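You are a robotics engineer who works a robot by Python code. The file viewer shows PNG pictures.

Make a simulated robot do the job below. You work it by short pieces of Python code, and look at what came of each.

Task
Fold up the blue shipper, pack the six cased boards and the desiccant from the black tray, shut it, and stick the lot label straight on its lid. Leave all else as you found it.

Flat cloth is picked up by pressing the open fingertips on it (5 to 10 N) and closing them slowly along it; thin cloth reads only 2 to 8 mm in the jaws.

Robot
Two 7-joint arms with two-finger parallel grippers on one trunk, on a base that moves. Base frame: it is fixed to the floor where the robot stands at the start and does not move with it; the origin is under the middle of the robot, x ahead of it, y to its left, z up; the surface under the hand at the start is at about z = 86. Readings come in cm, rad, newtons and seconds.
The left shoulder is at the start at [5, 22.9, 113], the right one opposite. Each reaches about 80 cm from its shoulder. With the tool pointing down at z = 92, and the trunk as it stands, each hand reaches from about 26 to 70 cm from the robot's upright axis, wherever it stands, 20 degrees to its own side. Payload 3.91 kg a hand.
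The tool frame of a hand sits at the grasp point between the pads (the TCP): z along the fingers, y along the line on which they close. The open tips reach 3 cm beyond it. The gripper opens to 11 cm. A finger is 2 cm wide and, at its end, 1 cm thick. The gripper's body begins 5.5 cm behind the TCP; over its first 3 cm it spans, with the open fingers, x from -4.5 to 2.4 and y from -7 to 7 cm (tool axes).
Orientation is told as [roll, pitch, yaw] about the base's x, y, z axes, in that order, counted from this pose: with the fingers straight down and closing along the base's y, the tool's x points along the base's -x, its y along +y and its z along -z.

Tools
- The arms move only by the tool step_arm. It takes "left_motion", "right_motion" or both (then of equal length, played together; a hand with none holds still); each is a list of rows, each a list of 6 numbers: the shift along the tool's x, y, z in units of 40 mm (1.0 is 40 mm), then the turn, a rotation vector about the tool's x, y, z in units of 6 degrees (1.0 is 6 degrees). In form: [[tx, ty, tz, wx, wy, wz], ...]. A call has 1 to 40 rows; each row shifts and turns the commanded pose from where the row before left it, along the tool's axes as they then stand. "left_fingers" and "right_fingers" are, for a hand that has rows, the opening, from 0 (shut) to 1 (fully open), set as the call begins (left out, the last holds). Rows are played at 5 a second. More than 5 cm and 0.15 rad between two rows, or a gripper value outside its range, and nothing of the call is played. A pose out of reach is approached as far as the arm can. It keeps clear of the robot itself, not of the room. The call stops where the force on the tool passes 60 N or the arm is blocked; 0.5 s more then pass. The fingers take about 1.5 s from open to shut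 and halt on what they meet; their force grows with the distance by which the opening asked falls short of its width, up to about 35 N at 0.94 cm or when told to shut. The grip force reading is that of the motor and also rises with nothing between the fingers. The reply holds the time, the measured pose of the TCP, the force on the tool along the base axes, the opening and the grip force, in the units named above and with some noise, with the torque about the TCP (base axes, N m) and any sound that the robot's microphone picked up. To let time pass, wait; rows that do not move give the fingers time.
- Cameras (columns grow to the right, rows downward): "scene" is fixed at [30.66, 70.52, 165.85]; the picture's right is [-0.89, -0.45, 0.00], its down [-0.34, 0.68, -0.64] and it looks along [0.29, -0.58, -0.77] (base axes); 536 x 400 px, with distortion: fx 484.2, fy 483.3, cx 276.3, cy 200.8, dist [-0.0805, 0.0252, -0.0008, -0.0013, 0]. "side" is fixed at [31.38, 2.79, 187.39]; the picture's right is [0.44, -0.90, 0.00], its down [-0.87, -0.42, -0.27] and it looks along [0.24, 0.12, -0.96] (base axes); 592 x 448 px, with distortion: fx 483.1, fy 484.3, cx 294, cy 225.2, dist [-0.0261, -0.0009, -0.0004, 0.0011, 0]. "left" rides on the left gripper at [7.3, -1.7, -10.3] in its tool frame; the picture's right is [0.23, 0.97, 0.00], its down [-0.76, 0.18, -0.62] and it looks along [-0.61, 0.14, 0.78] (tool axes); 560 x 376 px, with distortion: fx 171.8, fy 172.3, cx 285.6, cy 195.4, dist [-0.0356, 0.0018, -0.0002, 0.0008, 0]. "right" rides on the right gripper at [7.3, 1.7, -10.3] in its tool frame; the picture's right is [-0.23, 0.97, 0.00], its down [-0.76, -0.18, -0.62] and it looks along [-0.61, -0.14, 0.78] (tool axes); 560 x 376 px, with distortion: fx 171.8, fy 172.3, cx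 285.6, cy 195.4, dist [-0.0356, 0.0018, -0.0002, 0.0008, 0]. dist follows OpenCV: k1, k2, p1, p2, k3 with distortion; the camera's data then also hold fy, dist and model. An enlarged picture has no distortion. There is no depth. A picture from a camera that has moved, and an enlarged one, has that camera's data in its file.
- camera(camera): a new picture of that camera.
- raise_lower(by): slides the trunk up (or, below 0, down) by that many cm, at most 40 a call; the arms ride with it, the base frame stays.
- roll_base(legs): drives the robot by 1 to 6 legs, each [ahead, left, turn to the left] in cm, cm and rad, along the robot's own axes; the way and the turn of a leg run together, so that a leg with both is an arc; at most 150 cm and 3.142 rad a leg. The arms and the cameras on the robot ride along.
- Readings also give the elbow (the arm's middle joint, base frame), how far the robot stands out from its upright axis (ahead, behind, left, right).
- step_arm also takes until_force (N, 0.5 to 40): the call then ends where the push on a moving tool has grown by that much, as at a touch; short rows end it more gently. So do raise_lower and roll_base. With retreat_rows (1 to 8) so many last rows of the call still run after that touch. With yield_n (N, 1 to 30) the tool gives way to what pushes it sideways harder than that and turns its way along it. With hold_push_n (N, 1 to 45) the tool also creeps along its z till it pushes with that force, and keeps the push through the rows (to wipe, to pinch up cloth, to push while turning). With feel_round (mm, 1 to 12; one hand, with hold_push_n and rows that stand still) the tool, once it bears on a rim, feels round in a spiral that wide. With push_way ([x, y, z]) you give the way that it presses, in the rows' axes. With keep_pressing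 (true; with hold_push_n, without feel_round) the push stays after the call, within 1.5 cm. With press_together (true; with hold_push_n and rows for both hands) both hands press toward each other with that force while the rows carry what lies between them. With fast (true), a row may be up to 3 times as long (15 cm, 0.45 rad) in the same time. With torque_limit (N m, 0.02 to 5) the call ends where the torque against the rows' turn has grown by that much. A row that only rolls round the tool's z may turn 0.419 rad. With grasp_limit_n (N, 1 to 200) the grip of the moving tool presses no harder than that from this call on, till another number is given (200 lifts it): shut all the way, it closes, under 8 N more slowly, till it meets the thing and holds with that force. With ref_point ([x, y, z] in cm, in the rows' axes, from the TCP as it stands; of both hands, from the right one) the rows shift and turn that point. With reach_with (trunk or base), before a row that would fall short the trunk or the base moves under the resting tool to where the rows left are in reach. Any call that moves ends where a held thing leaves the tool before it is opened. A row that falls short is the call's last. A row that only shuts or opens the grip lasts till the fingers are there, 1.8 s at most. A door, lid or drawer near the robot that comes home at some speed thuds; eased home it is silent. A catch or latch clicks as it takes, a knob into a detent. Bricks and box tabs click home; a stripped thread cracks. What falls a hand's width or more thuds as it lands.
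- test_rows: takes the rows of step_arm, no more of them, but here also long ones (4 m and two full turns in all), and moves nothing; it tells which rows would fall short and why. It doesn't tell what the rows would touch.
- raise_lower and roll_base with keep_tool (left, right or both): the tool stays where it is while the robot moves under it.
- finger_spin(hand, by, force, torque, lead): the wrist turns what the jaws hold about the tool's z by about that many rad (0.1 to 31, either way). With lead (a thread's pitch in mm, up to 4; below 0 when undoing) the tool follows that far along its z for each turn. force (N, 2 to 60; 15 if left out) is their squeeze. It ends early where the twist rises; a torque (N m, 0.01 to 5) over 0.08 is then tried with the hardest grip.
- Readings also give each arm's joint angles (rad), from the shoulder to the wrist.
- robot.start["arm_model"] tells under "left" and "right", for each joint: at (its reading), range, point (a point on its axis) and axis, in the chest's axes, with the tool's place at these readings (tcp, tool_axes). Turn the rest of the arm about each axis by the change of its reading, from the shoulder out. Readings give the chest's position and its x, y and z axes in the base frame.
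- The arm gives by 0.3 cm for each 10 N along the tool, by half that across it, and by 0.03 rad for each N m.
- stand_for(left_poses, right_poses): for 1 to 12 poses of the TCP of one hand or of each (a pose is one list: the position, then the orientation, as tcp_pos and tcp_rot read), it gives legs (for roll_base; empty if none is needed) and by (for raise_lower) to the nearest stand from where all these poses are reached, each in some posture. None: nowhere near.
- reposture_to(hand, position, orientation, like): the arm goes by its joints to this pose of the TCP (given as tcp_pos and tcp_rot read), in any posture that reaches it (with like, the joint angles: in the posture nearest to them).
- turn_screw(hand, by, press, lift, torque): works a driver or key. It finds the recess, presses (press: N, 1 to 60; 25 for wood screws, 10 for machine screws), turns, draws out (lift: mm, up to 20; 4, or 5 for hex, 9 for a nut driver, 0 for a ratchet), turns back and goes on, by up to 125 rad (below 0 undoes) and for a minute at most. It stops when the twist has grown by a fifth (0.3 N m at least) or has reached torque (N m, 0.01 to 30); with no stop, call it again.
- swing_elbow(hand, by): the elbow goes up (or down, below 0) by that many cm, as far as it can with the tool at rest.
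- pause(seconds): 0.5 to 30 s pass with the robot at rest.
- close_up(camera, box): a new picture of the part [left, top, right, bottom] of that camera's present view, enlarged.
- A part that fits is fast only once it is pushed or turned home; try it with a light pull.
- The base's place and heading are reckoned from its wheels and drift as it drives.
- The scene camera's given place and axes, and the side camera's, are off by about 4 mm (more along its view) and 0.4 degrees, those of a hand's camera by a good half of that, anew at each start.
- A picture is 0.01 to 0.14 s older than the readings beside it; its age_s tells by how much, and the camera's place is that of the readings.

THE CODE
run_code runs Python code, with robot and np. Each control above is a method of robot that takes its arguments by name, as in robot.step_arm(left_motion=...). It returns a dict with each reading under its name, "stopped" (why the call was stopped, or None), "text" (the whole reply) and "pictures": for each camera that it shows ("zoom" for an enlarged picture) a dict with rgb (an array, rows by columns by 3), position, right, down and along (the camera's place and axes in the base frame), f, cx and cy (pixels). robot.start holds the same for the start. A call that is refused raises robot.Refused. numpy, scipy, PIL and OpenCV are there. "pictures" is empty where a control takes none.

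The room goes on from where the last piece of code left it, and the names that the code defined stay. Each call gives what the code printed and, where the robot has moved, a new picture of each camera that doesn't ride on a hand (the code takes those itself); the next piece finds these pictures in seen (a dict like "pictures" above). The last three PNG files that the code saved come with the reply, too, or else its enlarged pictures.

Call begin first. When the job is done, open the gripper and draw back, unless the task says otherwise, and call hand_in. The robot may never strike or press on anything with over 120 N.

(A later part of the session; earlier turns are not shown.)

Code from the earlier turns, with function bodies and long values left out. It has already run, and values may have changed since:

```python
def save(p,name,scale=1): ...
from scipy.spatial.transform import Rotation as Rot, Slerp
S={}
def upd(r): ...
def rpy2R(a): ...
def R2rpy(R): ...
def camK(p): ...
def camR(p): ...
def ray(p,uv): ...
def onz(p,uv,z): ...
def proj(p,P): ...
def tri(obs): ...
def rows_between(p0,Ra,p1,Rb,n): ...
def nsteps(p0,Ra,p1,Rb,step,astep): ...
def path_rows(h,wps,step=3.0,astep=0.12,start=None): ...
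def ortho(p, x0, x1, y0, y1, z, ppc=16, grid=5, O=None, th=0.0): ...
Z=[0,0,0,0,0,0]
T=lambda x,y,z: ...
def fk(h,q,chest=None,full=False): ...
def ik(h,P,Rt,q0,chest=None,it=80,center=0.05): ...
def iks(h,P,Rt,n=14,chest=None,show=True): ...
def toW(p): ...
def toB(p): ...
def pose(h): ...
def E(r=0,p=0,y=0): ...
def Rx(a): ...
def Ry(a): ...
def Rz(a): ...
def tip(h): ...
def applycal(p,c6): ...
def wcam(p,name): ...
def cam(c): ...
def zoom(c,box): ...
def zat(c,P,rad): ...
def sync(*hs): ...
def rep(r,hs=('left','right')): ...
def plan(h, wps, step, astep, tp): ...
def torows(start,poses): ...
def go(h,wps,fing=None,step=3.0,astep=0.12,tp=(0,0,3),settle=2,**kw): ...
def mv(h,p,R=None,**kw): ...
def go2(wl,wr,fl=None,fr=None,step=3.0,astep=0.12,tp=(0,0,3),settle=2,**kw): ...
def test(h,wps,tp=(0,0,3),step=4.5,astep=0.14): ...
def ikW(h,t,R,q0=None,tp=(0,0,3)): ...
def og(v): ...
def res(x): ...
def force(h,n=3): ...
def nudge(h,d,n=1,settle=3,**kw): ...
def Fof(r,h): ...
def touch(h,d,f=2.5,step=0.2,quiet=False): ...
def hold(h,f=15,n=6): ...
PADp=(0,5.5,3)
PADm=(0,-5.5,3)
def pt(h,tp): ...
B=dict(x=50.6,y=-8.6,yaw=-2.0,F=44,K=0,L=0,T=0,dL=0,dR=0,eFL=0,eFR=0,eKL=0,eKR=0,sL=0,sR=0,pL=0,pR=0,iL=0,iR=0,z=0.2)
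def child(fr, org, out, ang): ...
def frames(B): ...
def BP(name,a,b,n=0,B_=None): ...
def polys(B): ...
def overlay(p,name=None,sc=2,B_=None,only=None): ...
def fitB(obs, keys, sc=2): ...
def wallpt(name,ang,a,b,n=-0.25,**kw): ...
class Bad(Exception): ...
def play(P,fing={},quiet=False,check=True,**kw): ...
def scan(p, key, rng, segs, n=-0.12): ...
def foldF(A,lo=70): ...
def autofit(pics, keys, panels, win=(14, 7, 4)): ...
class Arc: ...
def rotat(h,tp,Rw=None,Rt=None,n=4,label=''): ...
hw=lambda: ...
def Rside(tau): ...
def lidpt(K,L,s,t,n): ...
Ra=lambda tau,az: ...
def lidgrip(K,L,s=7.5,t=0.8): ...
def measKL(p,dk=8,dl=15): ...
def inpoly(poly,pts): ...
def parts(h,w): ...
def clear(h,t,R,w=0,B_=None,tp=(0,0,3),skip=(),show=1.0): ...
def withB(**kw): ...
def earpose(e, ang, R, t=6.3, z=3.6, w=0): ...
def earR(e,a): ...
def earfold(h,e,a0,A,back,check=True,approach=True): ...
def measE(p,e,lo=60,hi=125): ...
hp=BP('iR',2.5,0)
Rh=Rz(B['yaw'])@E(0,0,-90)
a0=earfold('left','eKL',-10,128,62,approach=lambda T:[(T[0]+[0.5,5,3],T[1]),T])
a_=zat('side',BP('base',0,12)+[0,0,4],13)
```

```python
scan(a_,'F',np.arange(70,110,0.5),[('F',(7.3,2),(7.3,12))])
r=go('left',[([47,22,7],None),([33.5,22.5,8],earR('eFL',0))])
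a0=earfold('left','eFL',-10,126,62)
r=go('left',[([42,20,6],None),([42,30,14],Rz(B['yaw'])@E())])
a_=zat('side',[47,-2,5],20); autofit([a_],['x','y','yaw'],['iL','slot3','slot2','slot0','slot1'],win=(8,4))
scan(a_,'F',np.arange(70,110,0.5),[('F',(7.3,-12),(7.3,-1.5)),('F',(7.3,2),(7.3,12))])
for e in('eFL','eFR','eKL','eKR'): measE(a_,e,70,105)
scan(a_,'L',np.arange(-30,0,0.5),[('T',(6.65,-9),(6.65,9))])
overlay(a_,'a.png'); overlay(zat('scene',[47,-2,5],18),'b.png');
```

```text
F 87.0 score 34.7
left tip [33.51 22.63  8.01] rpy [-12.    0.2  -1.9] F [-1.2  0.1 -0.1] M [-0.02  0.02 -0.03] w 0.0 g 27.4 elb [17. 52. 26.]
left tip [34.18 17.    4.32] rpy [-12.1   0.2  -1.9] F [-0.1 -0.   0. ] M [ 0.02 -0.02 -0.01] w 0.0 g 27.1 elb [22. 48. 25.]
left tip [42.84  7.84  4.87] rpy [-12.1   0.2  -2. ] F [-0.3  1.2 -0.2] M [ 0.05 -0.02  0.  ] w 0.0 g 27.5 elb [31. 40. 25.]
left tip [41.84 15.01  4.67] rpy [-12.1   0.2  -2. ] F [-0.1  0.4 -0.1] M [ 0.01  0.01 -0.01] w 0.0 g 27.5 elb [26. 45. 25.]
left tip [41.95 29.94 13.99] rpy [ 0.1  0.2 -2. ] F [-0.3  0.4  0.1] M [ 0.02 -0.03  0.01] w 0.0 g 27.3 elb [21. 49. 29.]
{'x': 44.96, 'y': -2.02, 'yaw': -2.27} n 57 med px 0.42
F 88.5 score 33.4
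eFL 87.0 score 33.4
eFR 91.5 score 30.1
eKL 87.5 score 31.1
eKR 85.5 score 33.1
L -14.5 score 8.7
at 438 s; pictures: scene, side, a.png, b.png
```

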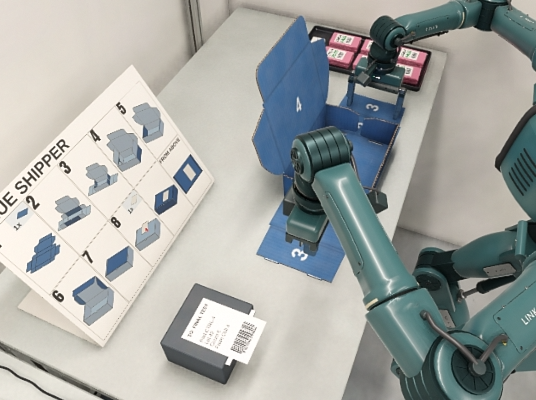

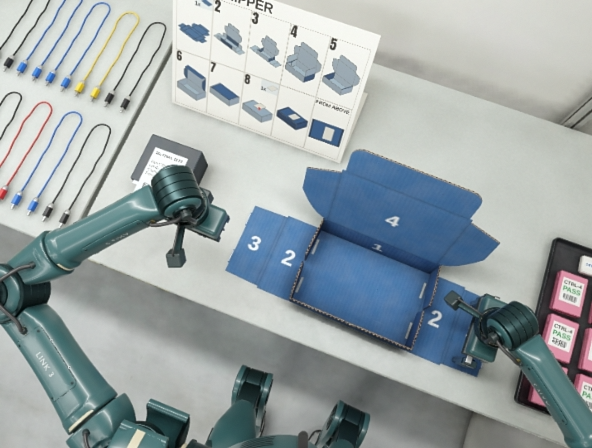

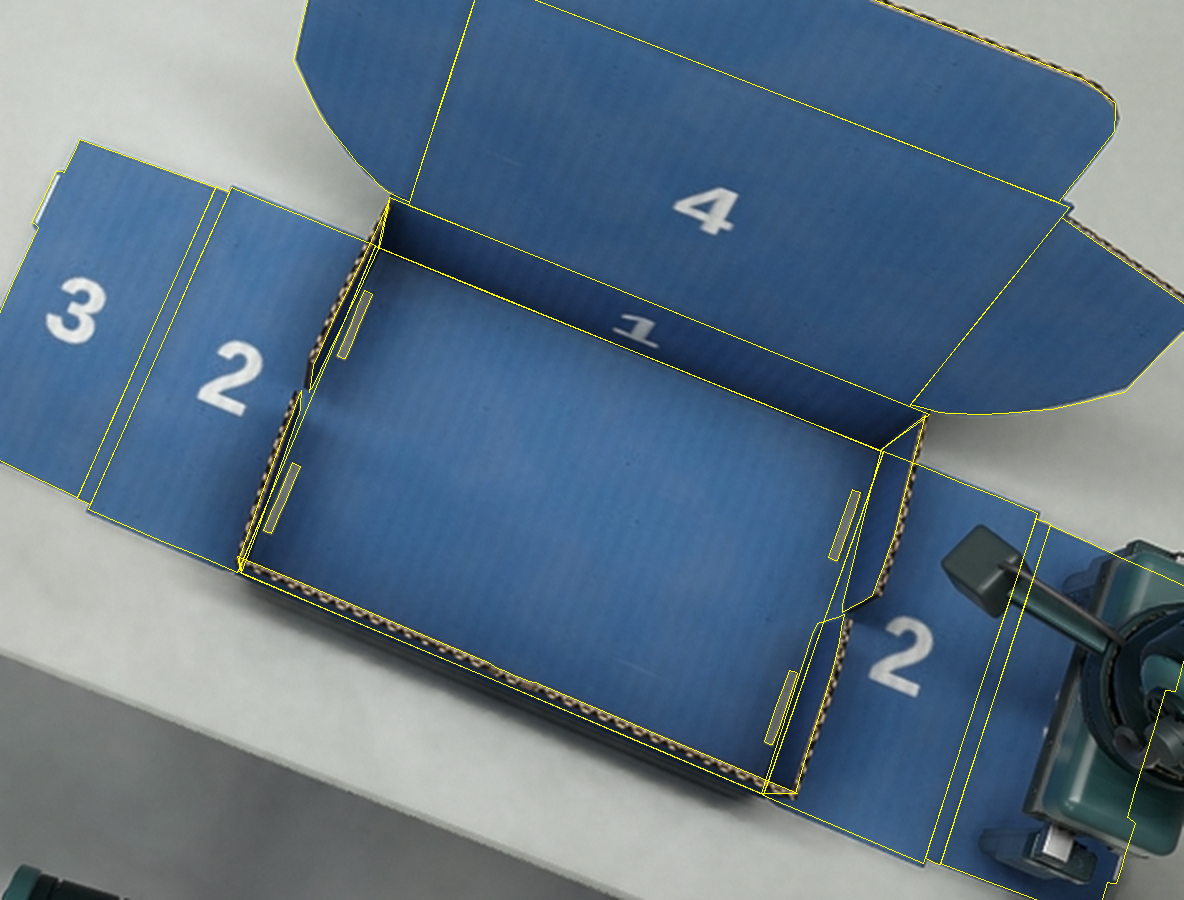

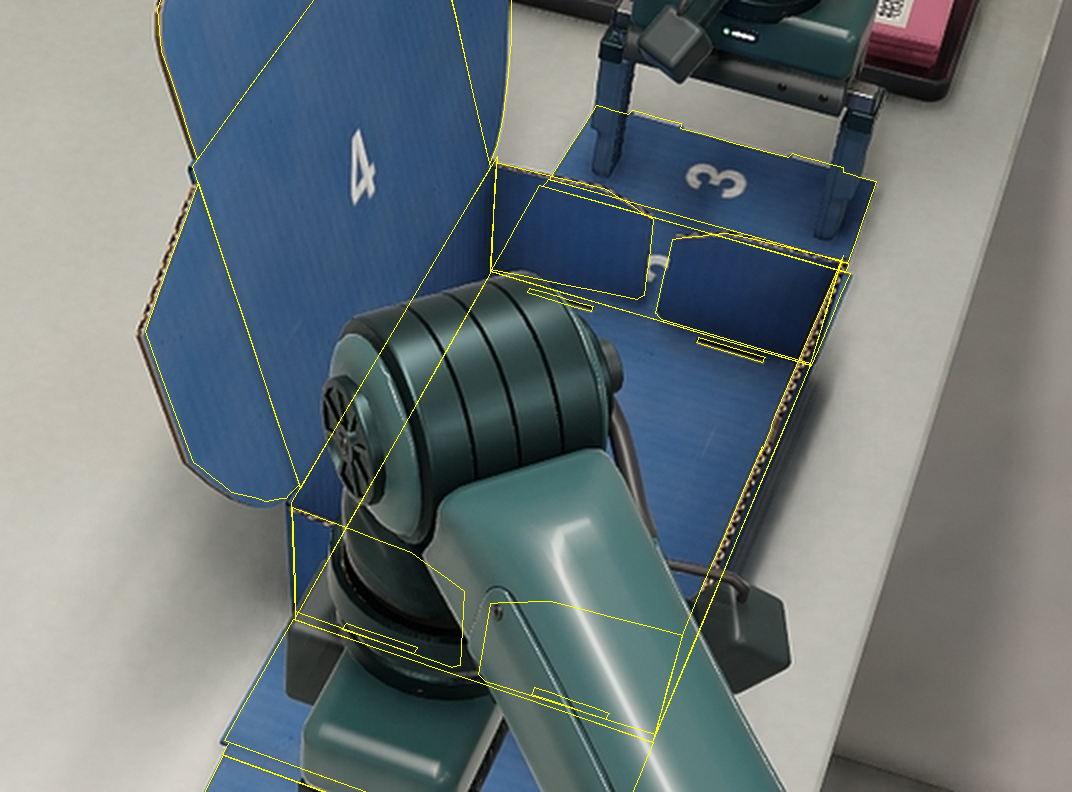

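```python
def lift(h,d,fing=None):
    sync(h); r=go(h,[(tip(h)+np.array(d,float),None)],fing=fing,settle=3,quiet=True); sync(h); return r
lift('right',[0,0,3])
Rb=Rz(B['yaw'])@E(); hp=BP('base',0,-7.8)
print(clear('right',hp,Rb,3.3,skip=('base',),show=2))
r=go('right',[([44,-26,11],None),([44,-22,12],Rb),(hp+[0,0,11.5],Rb),(hp+[0,0,1],Rb)],fing=0.3)
r=touch('right',[0,0,-1.5],3); r=hold('right',25,6)
a_=zat('side',[47,6,3],20); autofit([a_],['x','y','yaw'],['iL','slot2','slot0'],win=(8,4))
cp=BP('iL',7.0,0); out=Rz(B['yaw'])[:,1]
Rl=Rz(B['yaw']+4)@Rx(-3)@E()
print(cp,Rl.round(2))
r=go('left',[(cp+out*1.0+[0,0,6],Rl),(cp+out*1.0+[0,0,0.7],Rl)],tp=PADp,fing=1.0,settle=4)
r=touch('left',[0,0,-1.4],2.5,step=0.15); print(pt('left',PADp),pt('left',PADm))
r=nudge('left',[0,0,-0.08]); print(Fof(r,'left').round(1))
save(zat('left',pt('left',PADp),5),'a.png',2)
```

```text
[(1.3, 'fin-', 'eFR'), (1.6, 'body', 'eFR'), (1.6, 'body', 'eKR'), (1.6, 'car-', 'eFR'), (1.8, 'tip-', 'eFR')]
right tip [44.46 -9.63  1.02] rpy [ 0.1  0.2 -2.3] F [ 0.2  0.1 -0.3] M [ 0.02 -0.    0.01] w 3.28 g 0.1 elb [ 33. -37.  22.]
right tip [44.52 -9.69  0.09] rpy [-0.   0.2 -2.3] F [0.5 0.9 0. ] M [-0.01  0.01 -0.01] w 3.28 g 0.0 elb [ 32. -37.  22.]
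  !! stopped in row 7 (right hand): the force on the tool changed by as much as was asked; the commanded pose now lies on the row's line, as far along as the tool got
right tip [44.52 -9.69  0.07] rpy [-0.  -0.2 -2.2] F [-1.9 -2.6 19.9] M [-0.15  0.1  -0.02] w 3.28 g 0.1 elb [ 32. -37.  22.]
{'x': 44.89, 'y': -2.0, 'yaw': -2.45} n 56 med px 0.30
[46.0805189  25.82454249  0.2       ] [[-1.   -0.03  0.  ]
 [-0.03  1.   -0.05]
 [ 0.   -0.05 -1.  ]]
left tip [46.16 21.16  1.15] rpy [-3.  -0.1  1.5] F [-0.1  0.3 -0.2] M [-0.02 -0.02  0.01] w 11.03 g 0.1 elb [27. 45. 25.]
left tip [46.16 21.2   0.2 ] rpy [-2.9  0.1  1.5] F [-0.3  0.6  0.3] M [0.   0.02 0.03] w 11.03 g 0.0 elb [27. 45. 25.]
  !! stopped in row 8 (left hand): the force on the tool changed by as much as was asked; the commanded pose now lies on the row's line, as far along as the tool got
[46.01560368 26.68651537 -0.07647613] [46.29883391 15.70446944  0.48428043]
[-0.6  1.3  2.4]
at 455 s; pictures: scene, side, a.png
```

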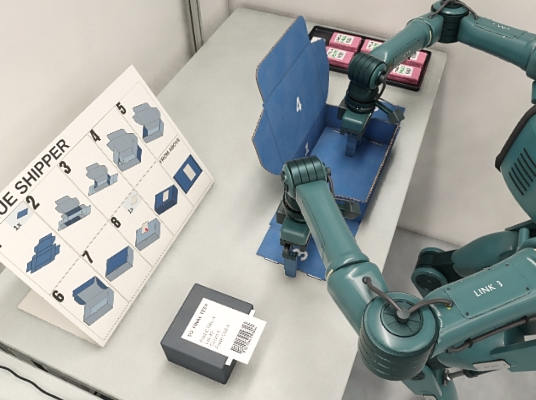

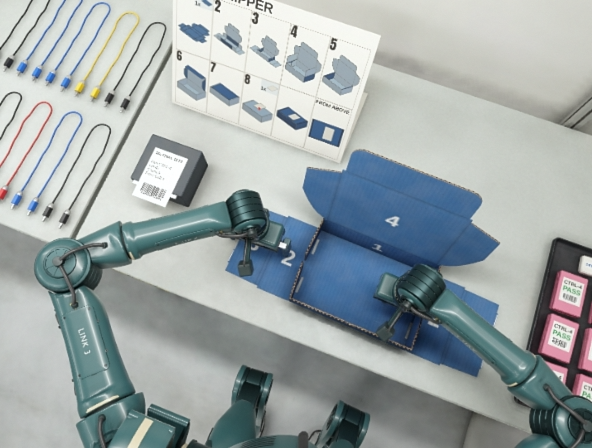

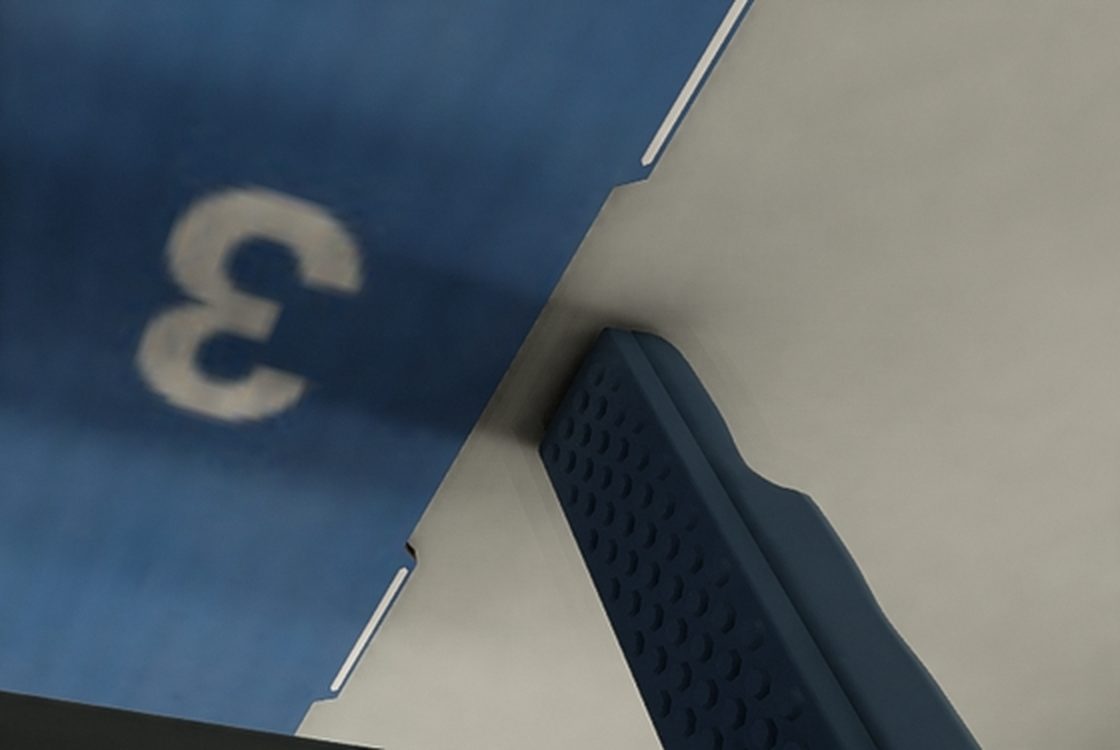

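```python
r=nudge('left',[0,0,0.05]); print(Fof(r,'left').round(1))
for i in range(4):
    r=upd(robot.step_arm(left_motion=[Z]*5,left_fingers=0.0,grasp_limit_n=3)); rep(r,('left',))
    if Fof(r,'left')[1]>2.5 and r['left_grip_width']<10: break
hwl=lambda: S['left_grip_width']/2
A_=Arc('left',(1,hwl(),3),BP('base',0,12.7),out); print(A_.r)
for a in (2,5,8):
    F=A_.step(a,None); print('   w',S['left_grip_width'])
    if F[1]<0.6: raise Bad('slipped')
r=rotat('left',(1,hwl(),3),Rw=Rot.from_rotvec(out*np.radians(20)).as_matrix(),n=6,label='roll')
r=rotat('left',(1,hwl(),3),Rw=Rz(-4),n=2,label='align')
r=rotat('left',(-1,hwl(),2.3),Rw=Rz(-4),n=2,label='other')
r=rotat('left',(-1,hwl(),2.3),Rw=Rot.from_rotvec(out*np.radians(-20)).as_matrix(),n=6,label='unroll')
r=rotat('left',(-1,hwl(),2.3),Rw=Rz(4),n=2,label='square')
save(zat('left',pt('left',(0,hwl(),3)),5),'a.png',2)
```

```text
[-0.2  0.2  0.7]
left tip [46.16 21.48  0.19] rpy [-2.6  0.2  1.6] F [-0.1  4.4  0.4] M [ 0.18  0.02 -0.05] w 8.76 g 3.0 elb [27. 45. 25.]
14.82405238005128
2 [45.19 25.8   0.49] [-0.4  6.4 -0. ] rad 6.4 tang 0.2 r 14.82
   w 8.77
5 [45.   25.8   1.23] [-0.6  6.6  0.2] rad 6.5 tang 0.4 r 14.82
   w 8.77
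8 [45.09 25.69  1.99] [-0.4  5.   0.6] rad 5.1 tang 0.1 r 14.82
   w 8.76
roll [44.98 25.48  2.19] [ 0.2 -0.3 -0.2] w 6.75
align [45.08 24.42  2.07] [-0.1 -0.  -0.2] w 3.65
other [47.06 22.76  2.09] [ 0.2 -0.2 -0.2] w 0.0
unroll [47.06 20.94  2.23] [-0.1  0.1 -0.2] w 0.0
square [47.04 21.01  2.23] [-0.1  0.3 -0.3] w 0.0
at 475 s; pictures: scene, side, a.png
```

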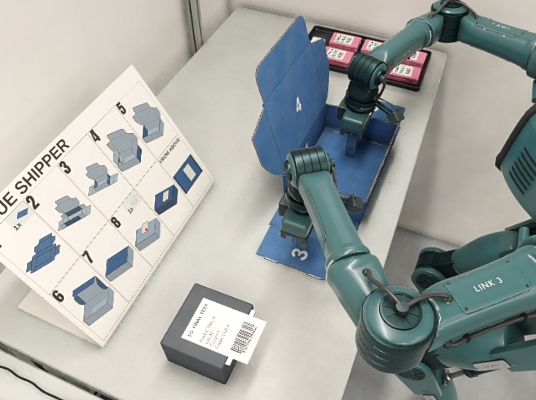

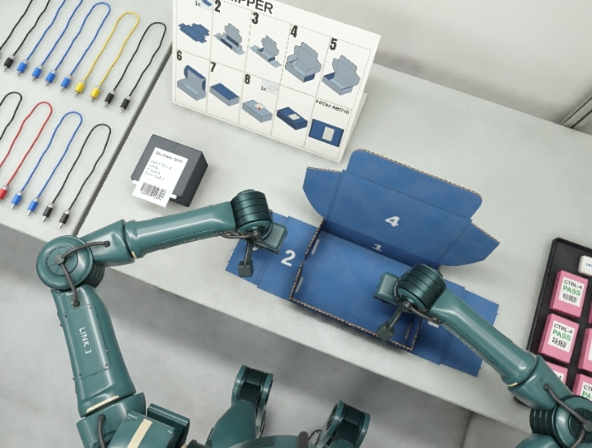

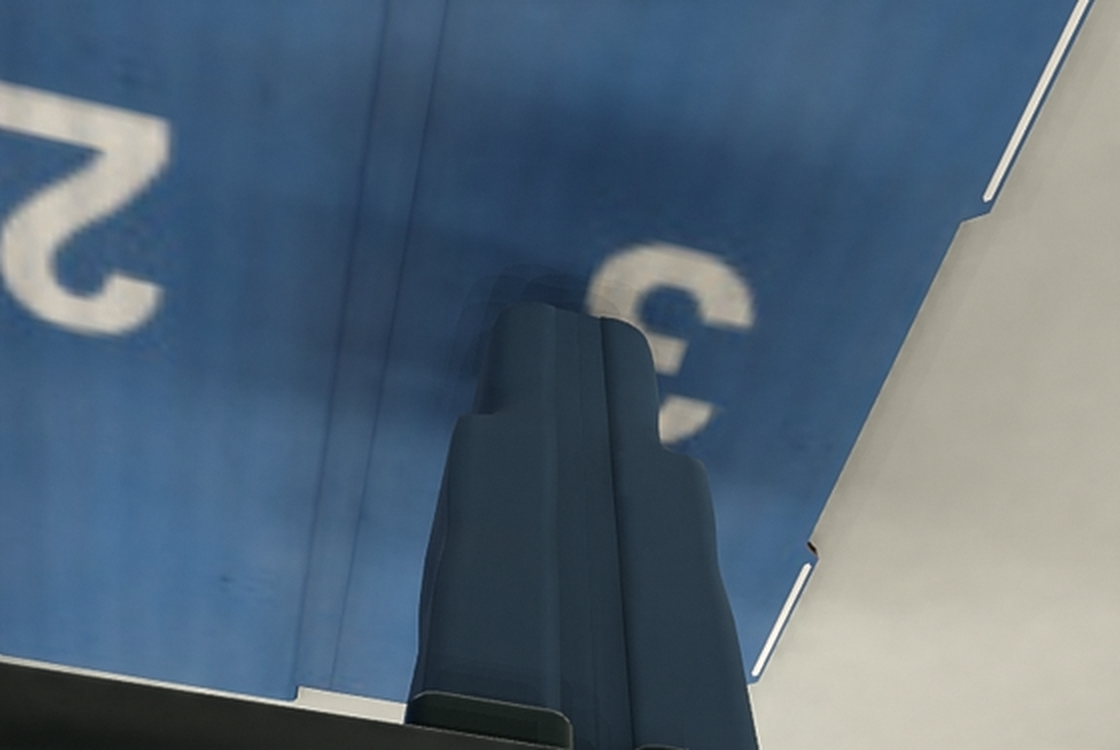

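```python
r=upd(robot.step_arm(left_motion=[Z]*8,left_fingers=1.0,grasp_limit_n=200)); sync('left')
def padlift_start(h,side,lim=3):
    s=1 if side=='L' else -1; tp=(0,5.5*s,3)
    cp=BP('i'+side,7.0,0); out=s*Rz(B['yaw'])[:,1]; Rl=Rz(B['yaw'])@Rx(-3*s)@E()
    r=go(h,[(cp+out*0.8+[0,0,2.5],Rl),(cp+out*0.8+[0,0,0.7],Rl)],tp=tp,fing=1.0,settle=4)
    r=touch(h,[0,0,-1.4],2.5,step=0.15); print(pt(h,tp))
    for i in range(4):
        r=nudge(h,[0,0,-0.04]); F=Fof(r,h); print(F.round(1))
        if F[2]>0.6: break
    for i in range(4):
        r=upd(robot.step_arm(**{h+'_motion':[Z]*5,h+'_fingers':0.0},grasp_limit_n=lim)); rep(r,(h,))
        if Fof(r,h)@out>2.5 and r[h+'_grip_width']<10.2: break
    return Arc(h,(0,s*S[h+'_grip_width']/2,3),BP('base',0,12.7*s),out),out
A_,out=padlift_start('left','L',3)
for a in (3,7,11,15,19,23,27):
    F=A_.step(a,None); print('   w',S['left_grip_width'])
    if F@out<0.6: break
save(zat('left',pt('left',(0,hwl(),3)),7),'a.png',2)
```

```text
left tip [45.72 21.12  1.31] rpy [-2.8  0.3 -2.4] F [-0.   0.2  0.4] M [-0.02  0.02  0.03] w 10.97 g 0.1 elb [27. 45. 25.]
left tip [45.7  21.09  0.33] rpy [-2.8  0.2 -2.4] F [0.1 0.3 0.7] M [0. 0. 0.] w 10.97 g 0.1 elb [27. 45. 25.]
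  !! stopped in row 9 (left hand): the force on the tool changed by as much as was asked; the commanded pose now lies on the row's line, as far along as the tool got
[45.92235649 26.57894496  0.06423474]
[ 0.4 -0.5  0.5]
[0.1 0.5 1.8]
left tip [45.88 21.39  0.22] rpy [-2.6  0.3 -2.4] F [0.5 3.2 1.3] M [ 0.22 -0.01  0.  ] w 9.05 g 2.2 elb [26. 45. 25.]
3 [46.   25.81  0.69] [ 0.6  5.5 -0.4] rad 5.5 tang 0.7 r 14.92
   w 9.08
7 [46.07 25.75  1.82] [0.  4.4 0.4] rad 4.4 tang 0.2 r 14.92
   w 9.06
11 [46.03 25.56  2.77] [0.6 4.1 0.3] rad 4.1 tang 0.5 r 14.92
   w 9.06
15 [45.99 25.36  3.73] [-0.9  3.9  0.4] rad 3.9 tang 0.6 r 14.92
   w 9.06
19 [46.05 24.99  4.79] [-0.2  3.8  0.7] rad 3.8 tang 0.6 r 14.92
   w 8.43
23 [45.81 24.66  5.88] [-1.2  3.6  0.8] rad 3.5 tang 0.6 r 14.92
   w 7.91
27 [45.89 24.28  6.64] [-0.9  4.   1.1] rad 4.0 tang 0.8 r 14.92
   w 7.56
at 499 s; pictures: scene, side, a.png
```

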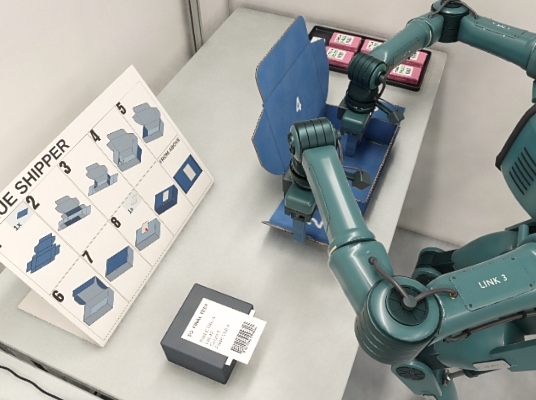

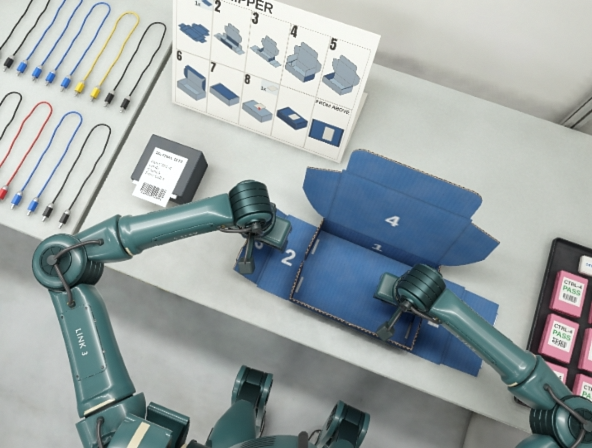

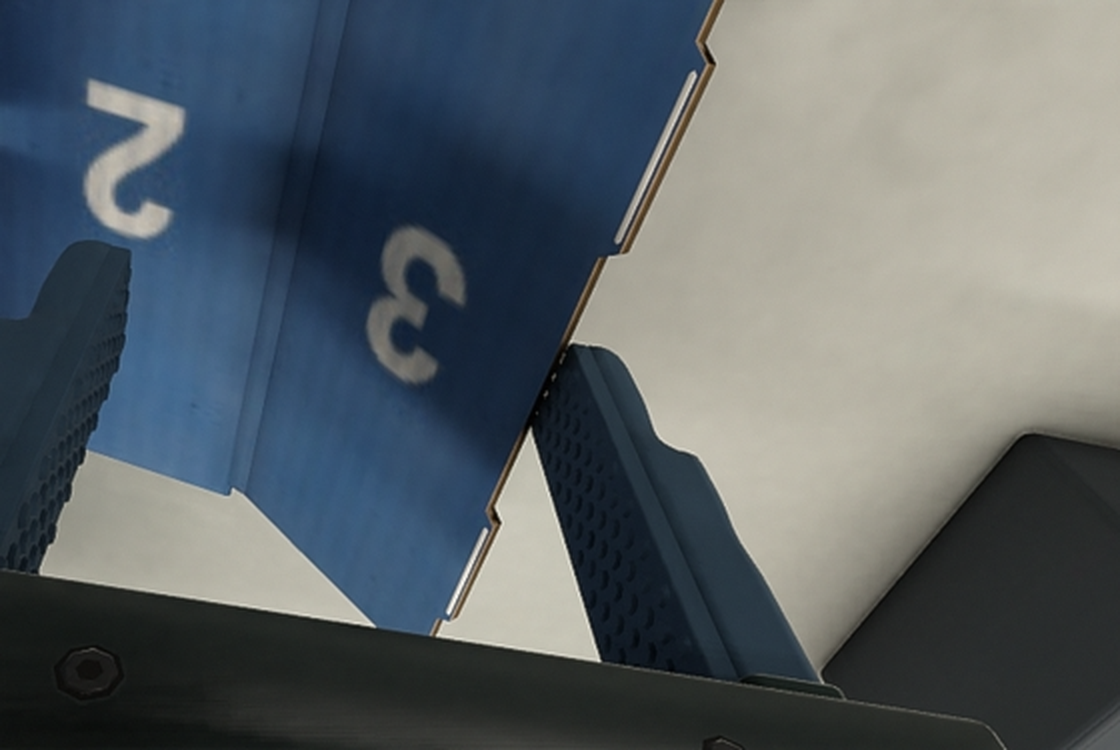

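```python
w=S['left_grip_width']
r=upd(robot.step_arm(left_motion=[Z]*3,left_fingers=(w-0.35)/11,grasp_limit_n=200)); rep(r,('left',))
for a in (31,35,40,45,50,55,60,65,70):
    F=A_.step(a,1.8 if a<45 else 0.8,gain=0.15,lim=0.25)
    if F@out<0.4: break
B.update(sL=50,pL=20,iL=20)
b_=zat('scene',[46,14,8],14); overlay(b_,'b.png')
overlay(cam('left'),'a.png'); overlay(cam('right'),'c.png');
```

```text
left tip [45.65 19.42  6.99] rpy [-2.5  0.2 -2.4] F [-1.1  2.   0.4] M [0.07 0.02 0.03] w 7.19 g 0.9 elb [27. 44. 27.]
31 [46.   23.62  7.54] [ 0.1  1.2 -0.1] rad 1.0 tang 0.7 r 14.92
35 [45.96 23.    8.49] [0.6 1.6 0.1] rad 1.4 tang 0.9 r 14.80
40 [45.97 22.02  9.52] [-0.2  0.5  0.2] rad 0.5 tang 0.2 r 14.74
45 [45.84 21.11 10.31] [ 0.4 -0.1  0.1] rad 0.0 tang -0.1 r 14.55
at 505 s; pictures: scene, side, b.png, a.png, c.png
```

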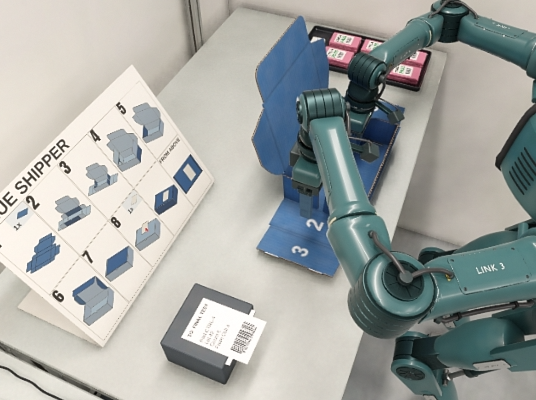

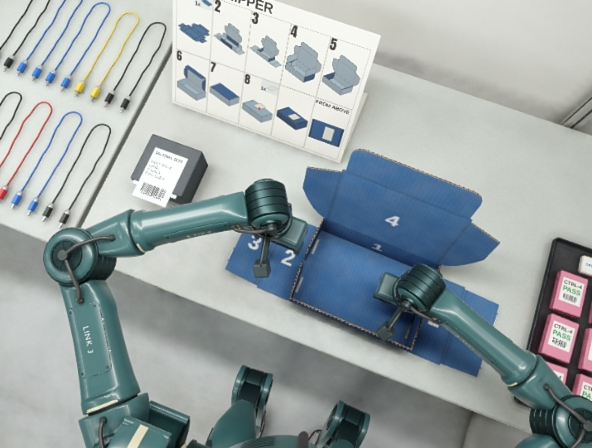

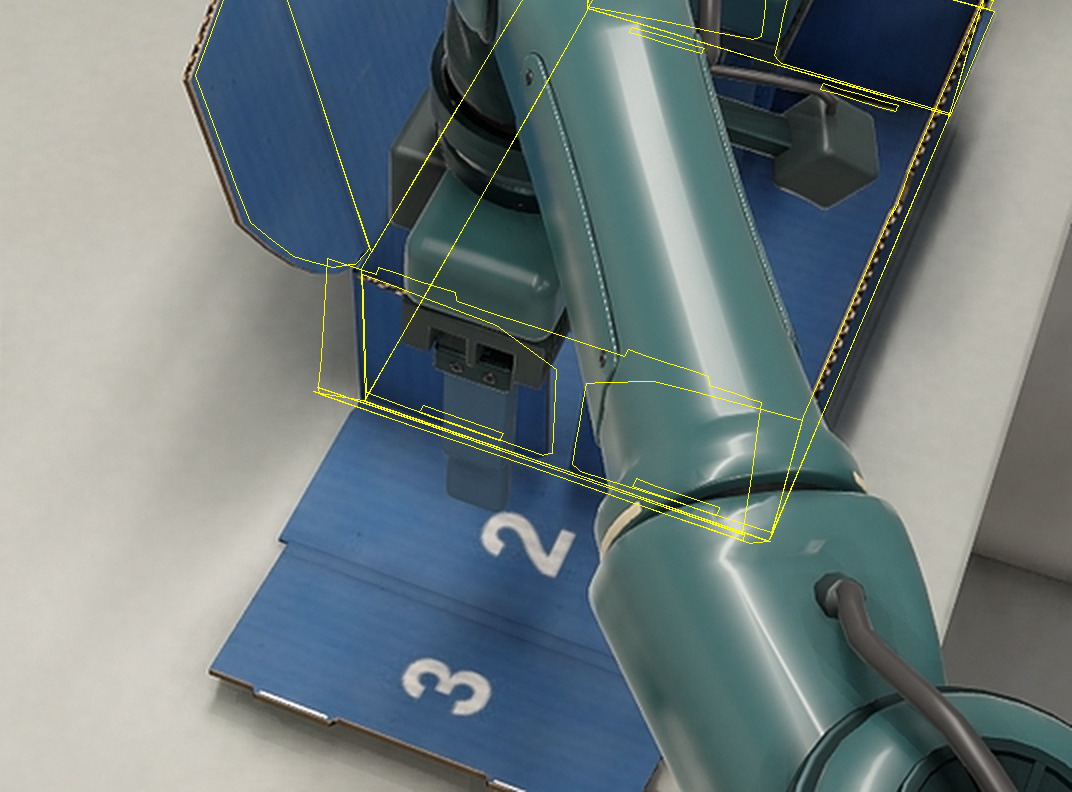

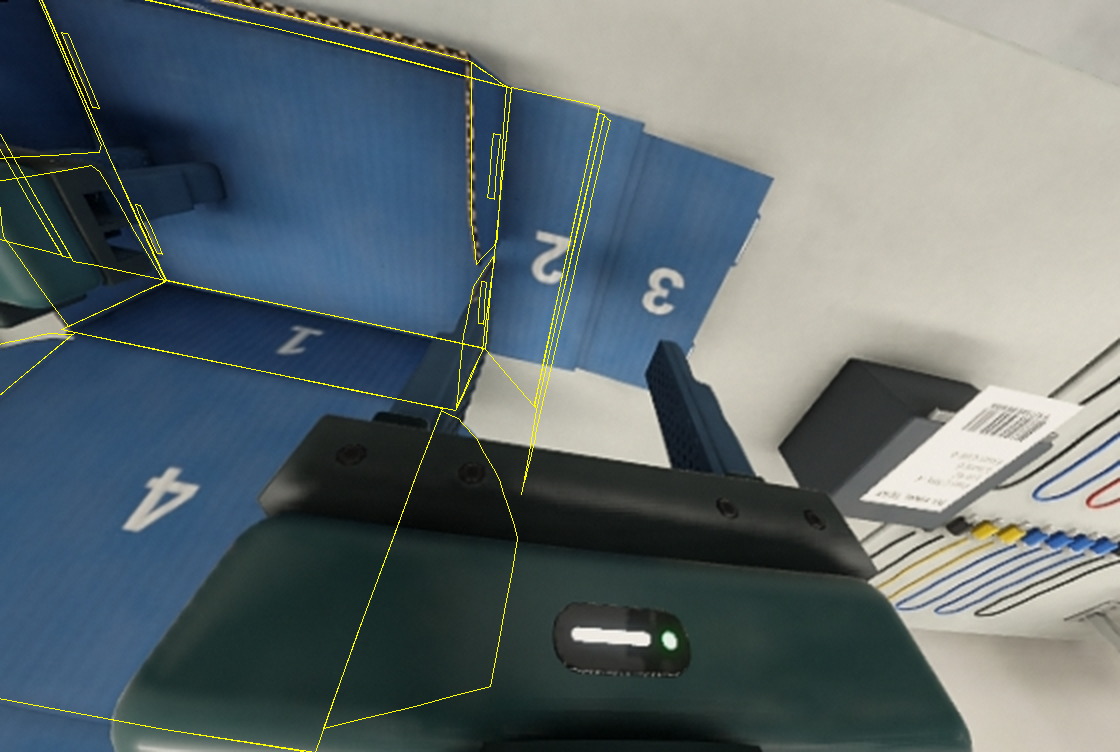

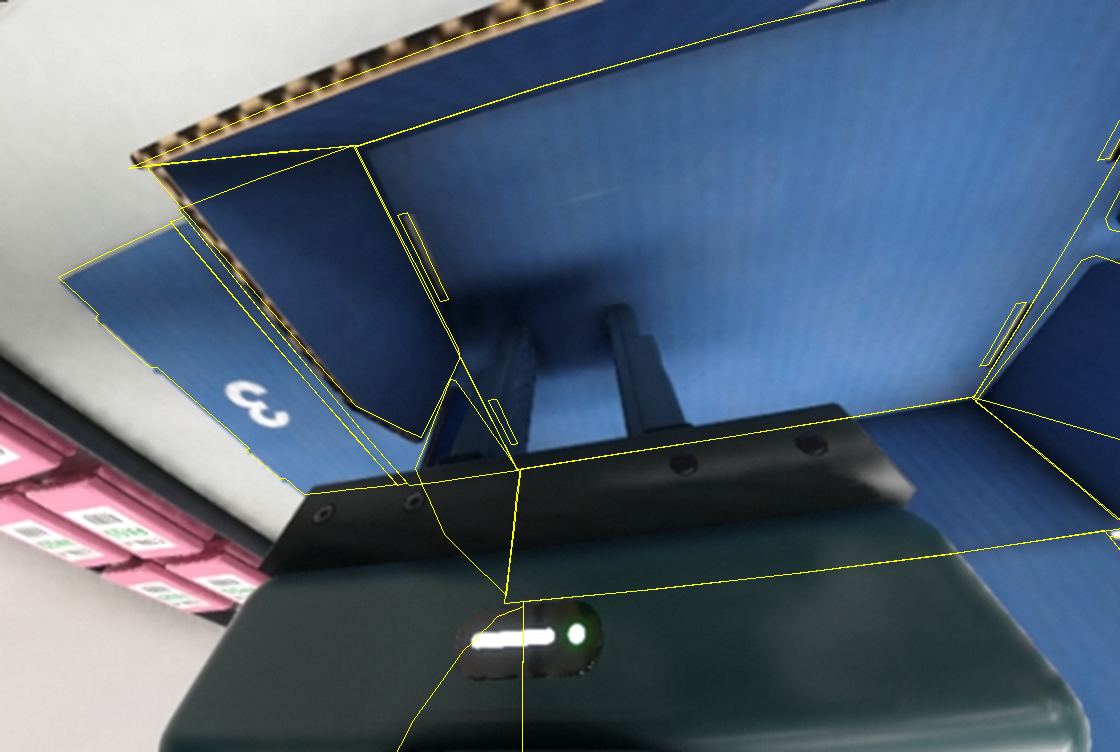

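```python
r=go('left',[([44,34,12],Rb)],fing=0.0)
B.update(sL=2,pL=4,iL=4)
b_=zat('scene',[46,18,2],12); a_=zat('side',[46,16,2],14); c_=cam('left')
autofit([a_,b_],['sL','iL'],['iL','sL'],win=(14,7,4))
overlay(b_,'b.png'); overlay(a_,'a.png'); print(BP('iL',7,0))
```

```text
left tip [44.2  34.12 12.03] rpy [-0.3  0.  -2.6] F [-0.1  0.1  0. ] M [-0.01  0.01  0.01] w 0.0 g 26.6 elb [20. 50. 28.]
{'sL': 1.24, 'iL': 7.29} n 64 med px 0.45
[46.07319231 25.65330695  1.9438058 ]
at 507 s; pictures: scene, side, b.png, a.png
```

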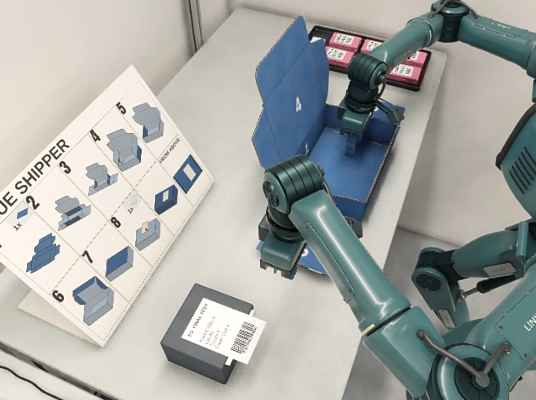

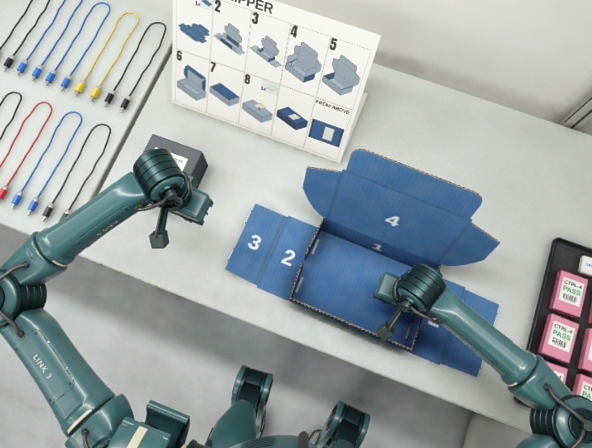

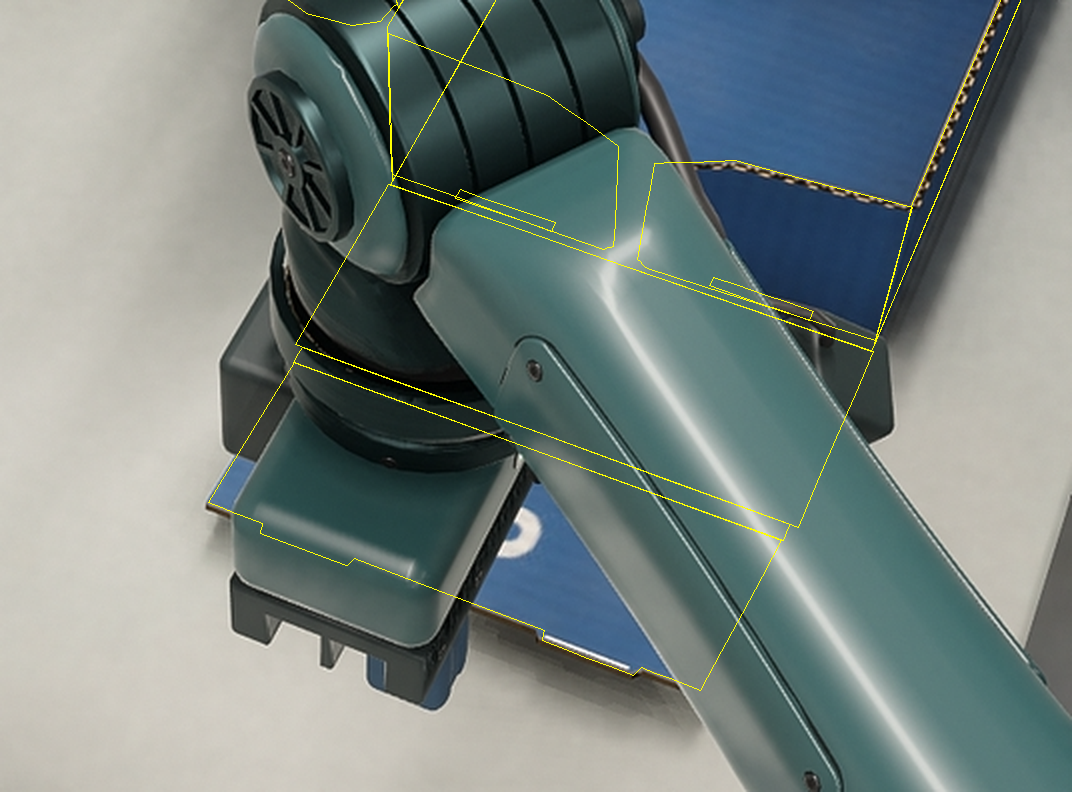

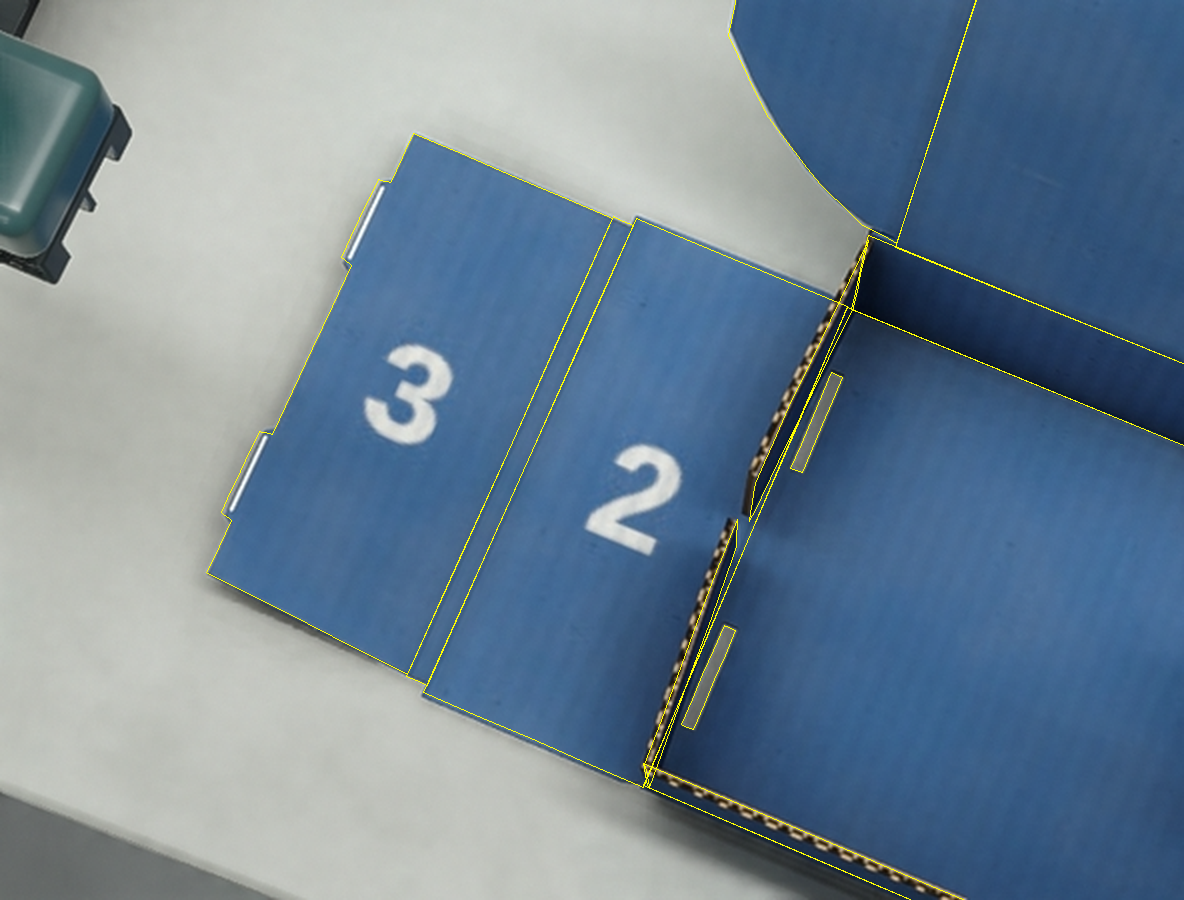

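```python
def sidept(side,s,ph,u,n=-0.25,X=0):
    return BP('i'+side,u,X,n,withB(**{'s'+side:s,'p'+side:ph/2,'i'+side:ph/2}))
def sideB(side,s,ph): return withB(**{'s'+side:s,'p'+side:ph/2,'i'+side:ph/2})
Rt=Rz(B['yaw'])@Rx(-45)@E(); out=Rz(B['yaw'])[:,1]
e0=BP('iL',7,0); p0=e0.copy(); p0[2]=0.9
for s,ph,u in((8,25,5.5),(40,32,4.5),(60,32,4),(85,32,4)):
    print(s,sidept('L',s,ph,u).round(1),clear('left',sidept('L',s,ph,u),Rt,11,sideB('L',s,ph),tp=PADp,skip=('iL',)))
ikW('left',p0,Rt,tp=PADp)
r=go('left',[(p0+out*3+[0,0,7],Rt),(p0+out*1.5,Rt)],tp=PADp,fing=1.0,settle=3)
r=go('left',[(p0-out*0.9,Rt)],tp=PADp,step=0.5,settle=3)
save(zat('left',pt('left',PADp),6),'a.png',2)
```

```text
8 [46.  23.5  4.3] []
40 [45.8 18.4  9.8] []
60 [45.6 14.7 11.3] []
85 [45.4  9.6 12. ] []
left [46.1 25.7  0.9] q [ 0.9   1.01 -0.81  1.63 -1.19  1.43 -2.71] err 0.00 margin 0.29 elbow [19. 49. 15.]
left tip [46.26 23.26  4.75] rpy [-44.7  -0.1  -2.8] F [ 0.4 -0.3 -0.5] M [-0.01 -0.02 -0.03] w 11.0 g 0.1 elb [19. 50. 23.]
left tip [46.05 21.02  4.72] rpy [-44.7  -0.1  -2.8] F [-0.3 -0.3 -0.1] M [-0.01 -0.01  0.01] w 11.0 g 0.2 elb [20. 50. 22.]
at 512 s; pictures: scene, side, a.png
```

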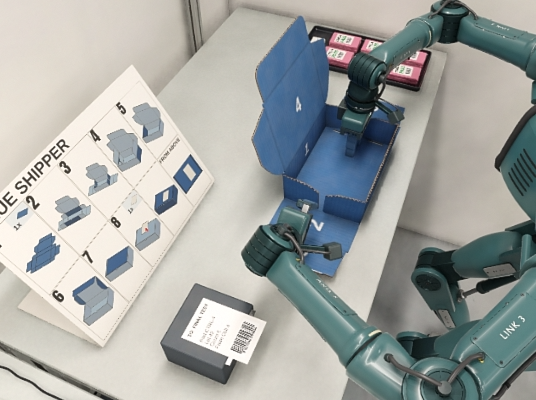

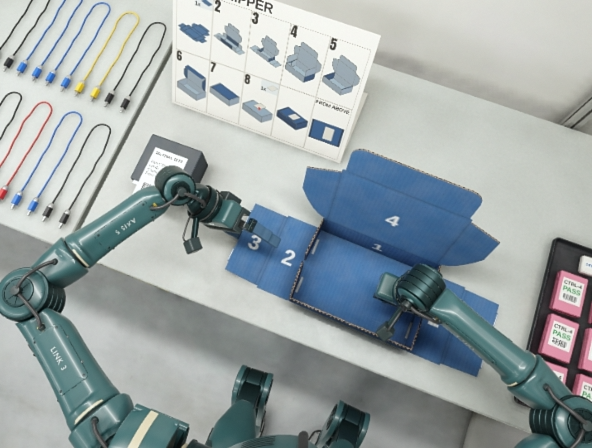

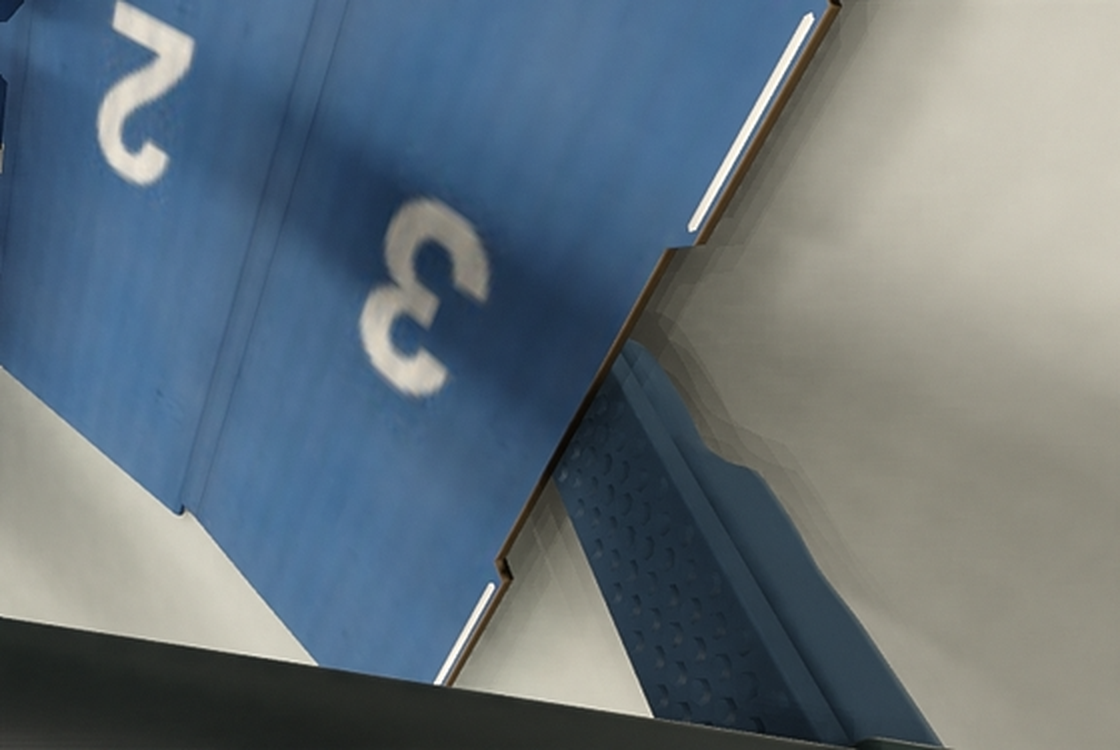

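```python
for s,ph,u in((5,19,5.9),(12,26,5.5),(22,31,5),(34,32,4.6),(46,32,4.3),(58,32,4),(70,32,4),(80,32,4)):
    r=go('left',[(sidept('L',s,ph,u),Rt)],tp=PADp,step=0.6,settle=3,quiet=True); F=Fof(r,'left'); print(s,pt('left',PADp).round(2),F.round(1))
    if np.linalg.norm(F)>7: break
B.update(sideB('L',s,ph))
overlay(cam('left'),'a.png'); b_=zat('scene',[46,10,8],14); overlay(b_,'b.png'); a_=zat('side',[46,8,6],14); overlay(a_,'c.png');
```

```text
5 [46.24 24.36  3.28] [ 0.1  0.5 -0. ]
12 [46.28 23.31  5.15] [ 0.4  0.2 -0.5]
22 [46.1  21.44  7.14] [ 0.8  1.4 -0.5]
34 [45.97 19.51  8.75] [1.4 1.6 0.2]
46 [45.98 17.39 10.21] [-0.4  1.8  0.2]
58 [45.79 15.19 11.1 ] [0.  1.5 0.7]
70 [45.69 12.95 11.73] [0.5 1.2 0.7]
80 [45.62 10.91 11.91] [0.8 0.8 1.1]
at 525 s; pictures: scene, side, a.png, b.png, c.png
```

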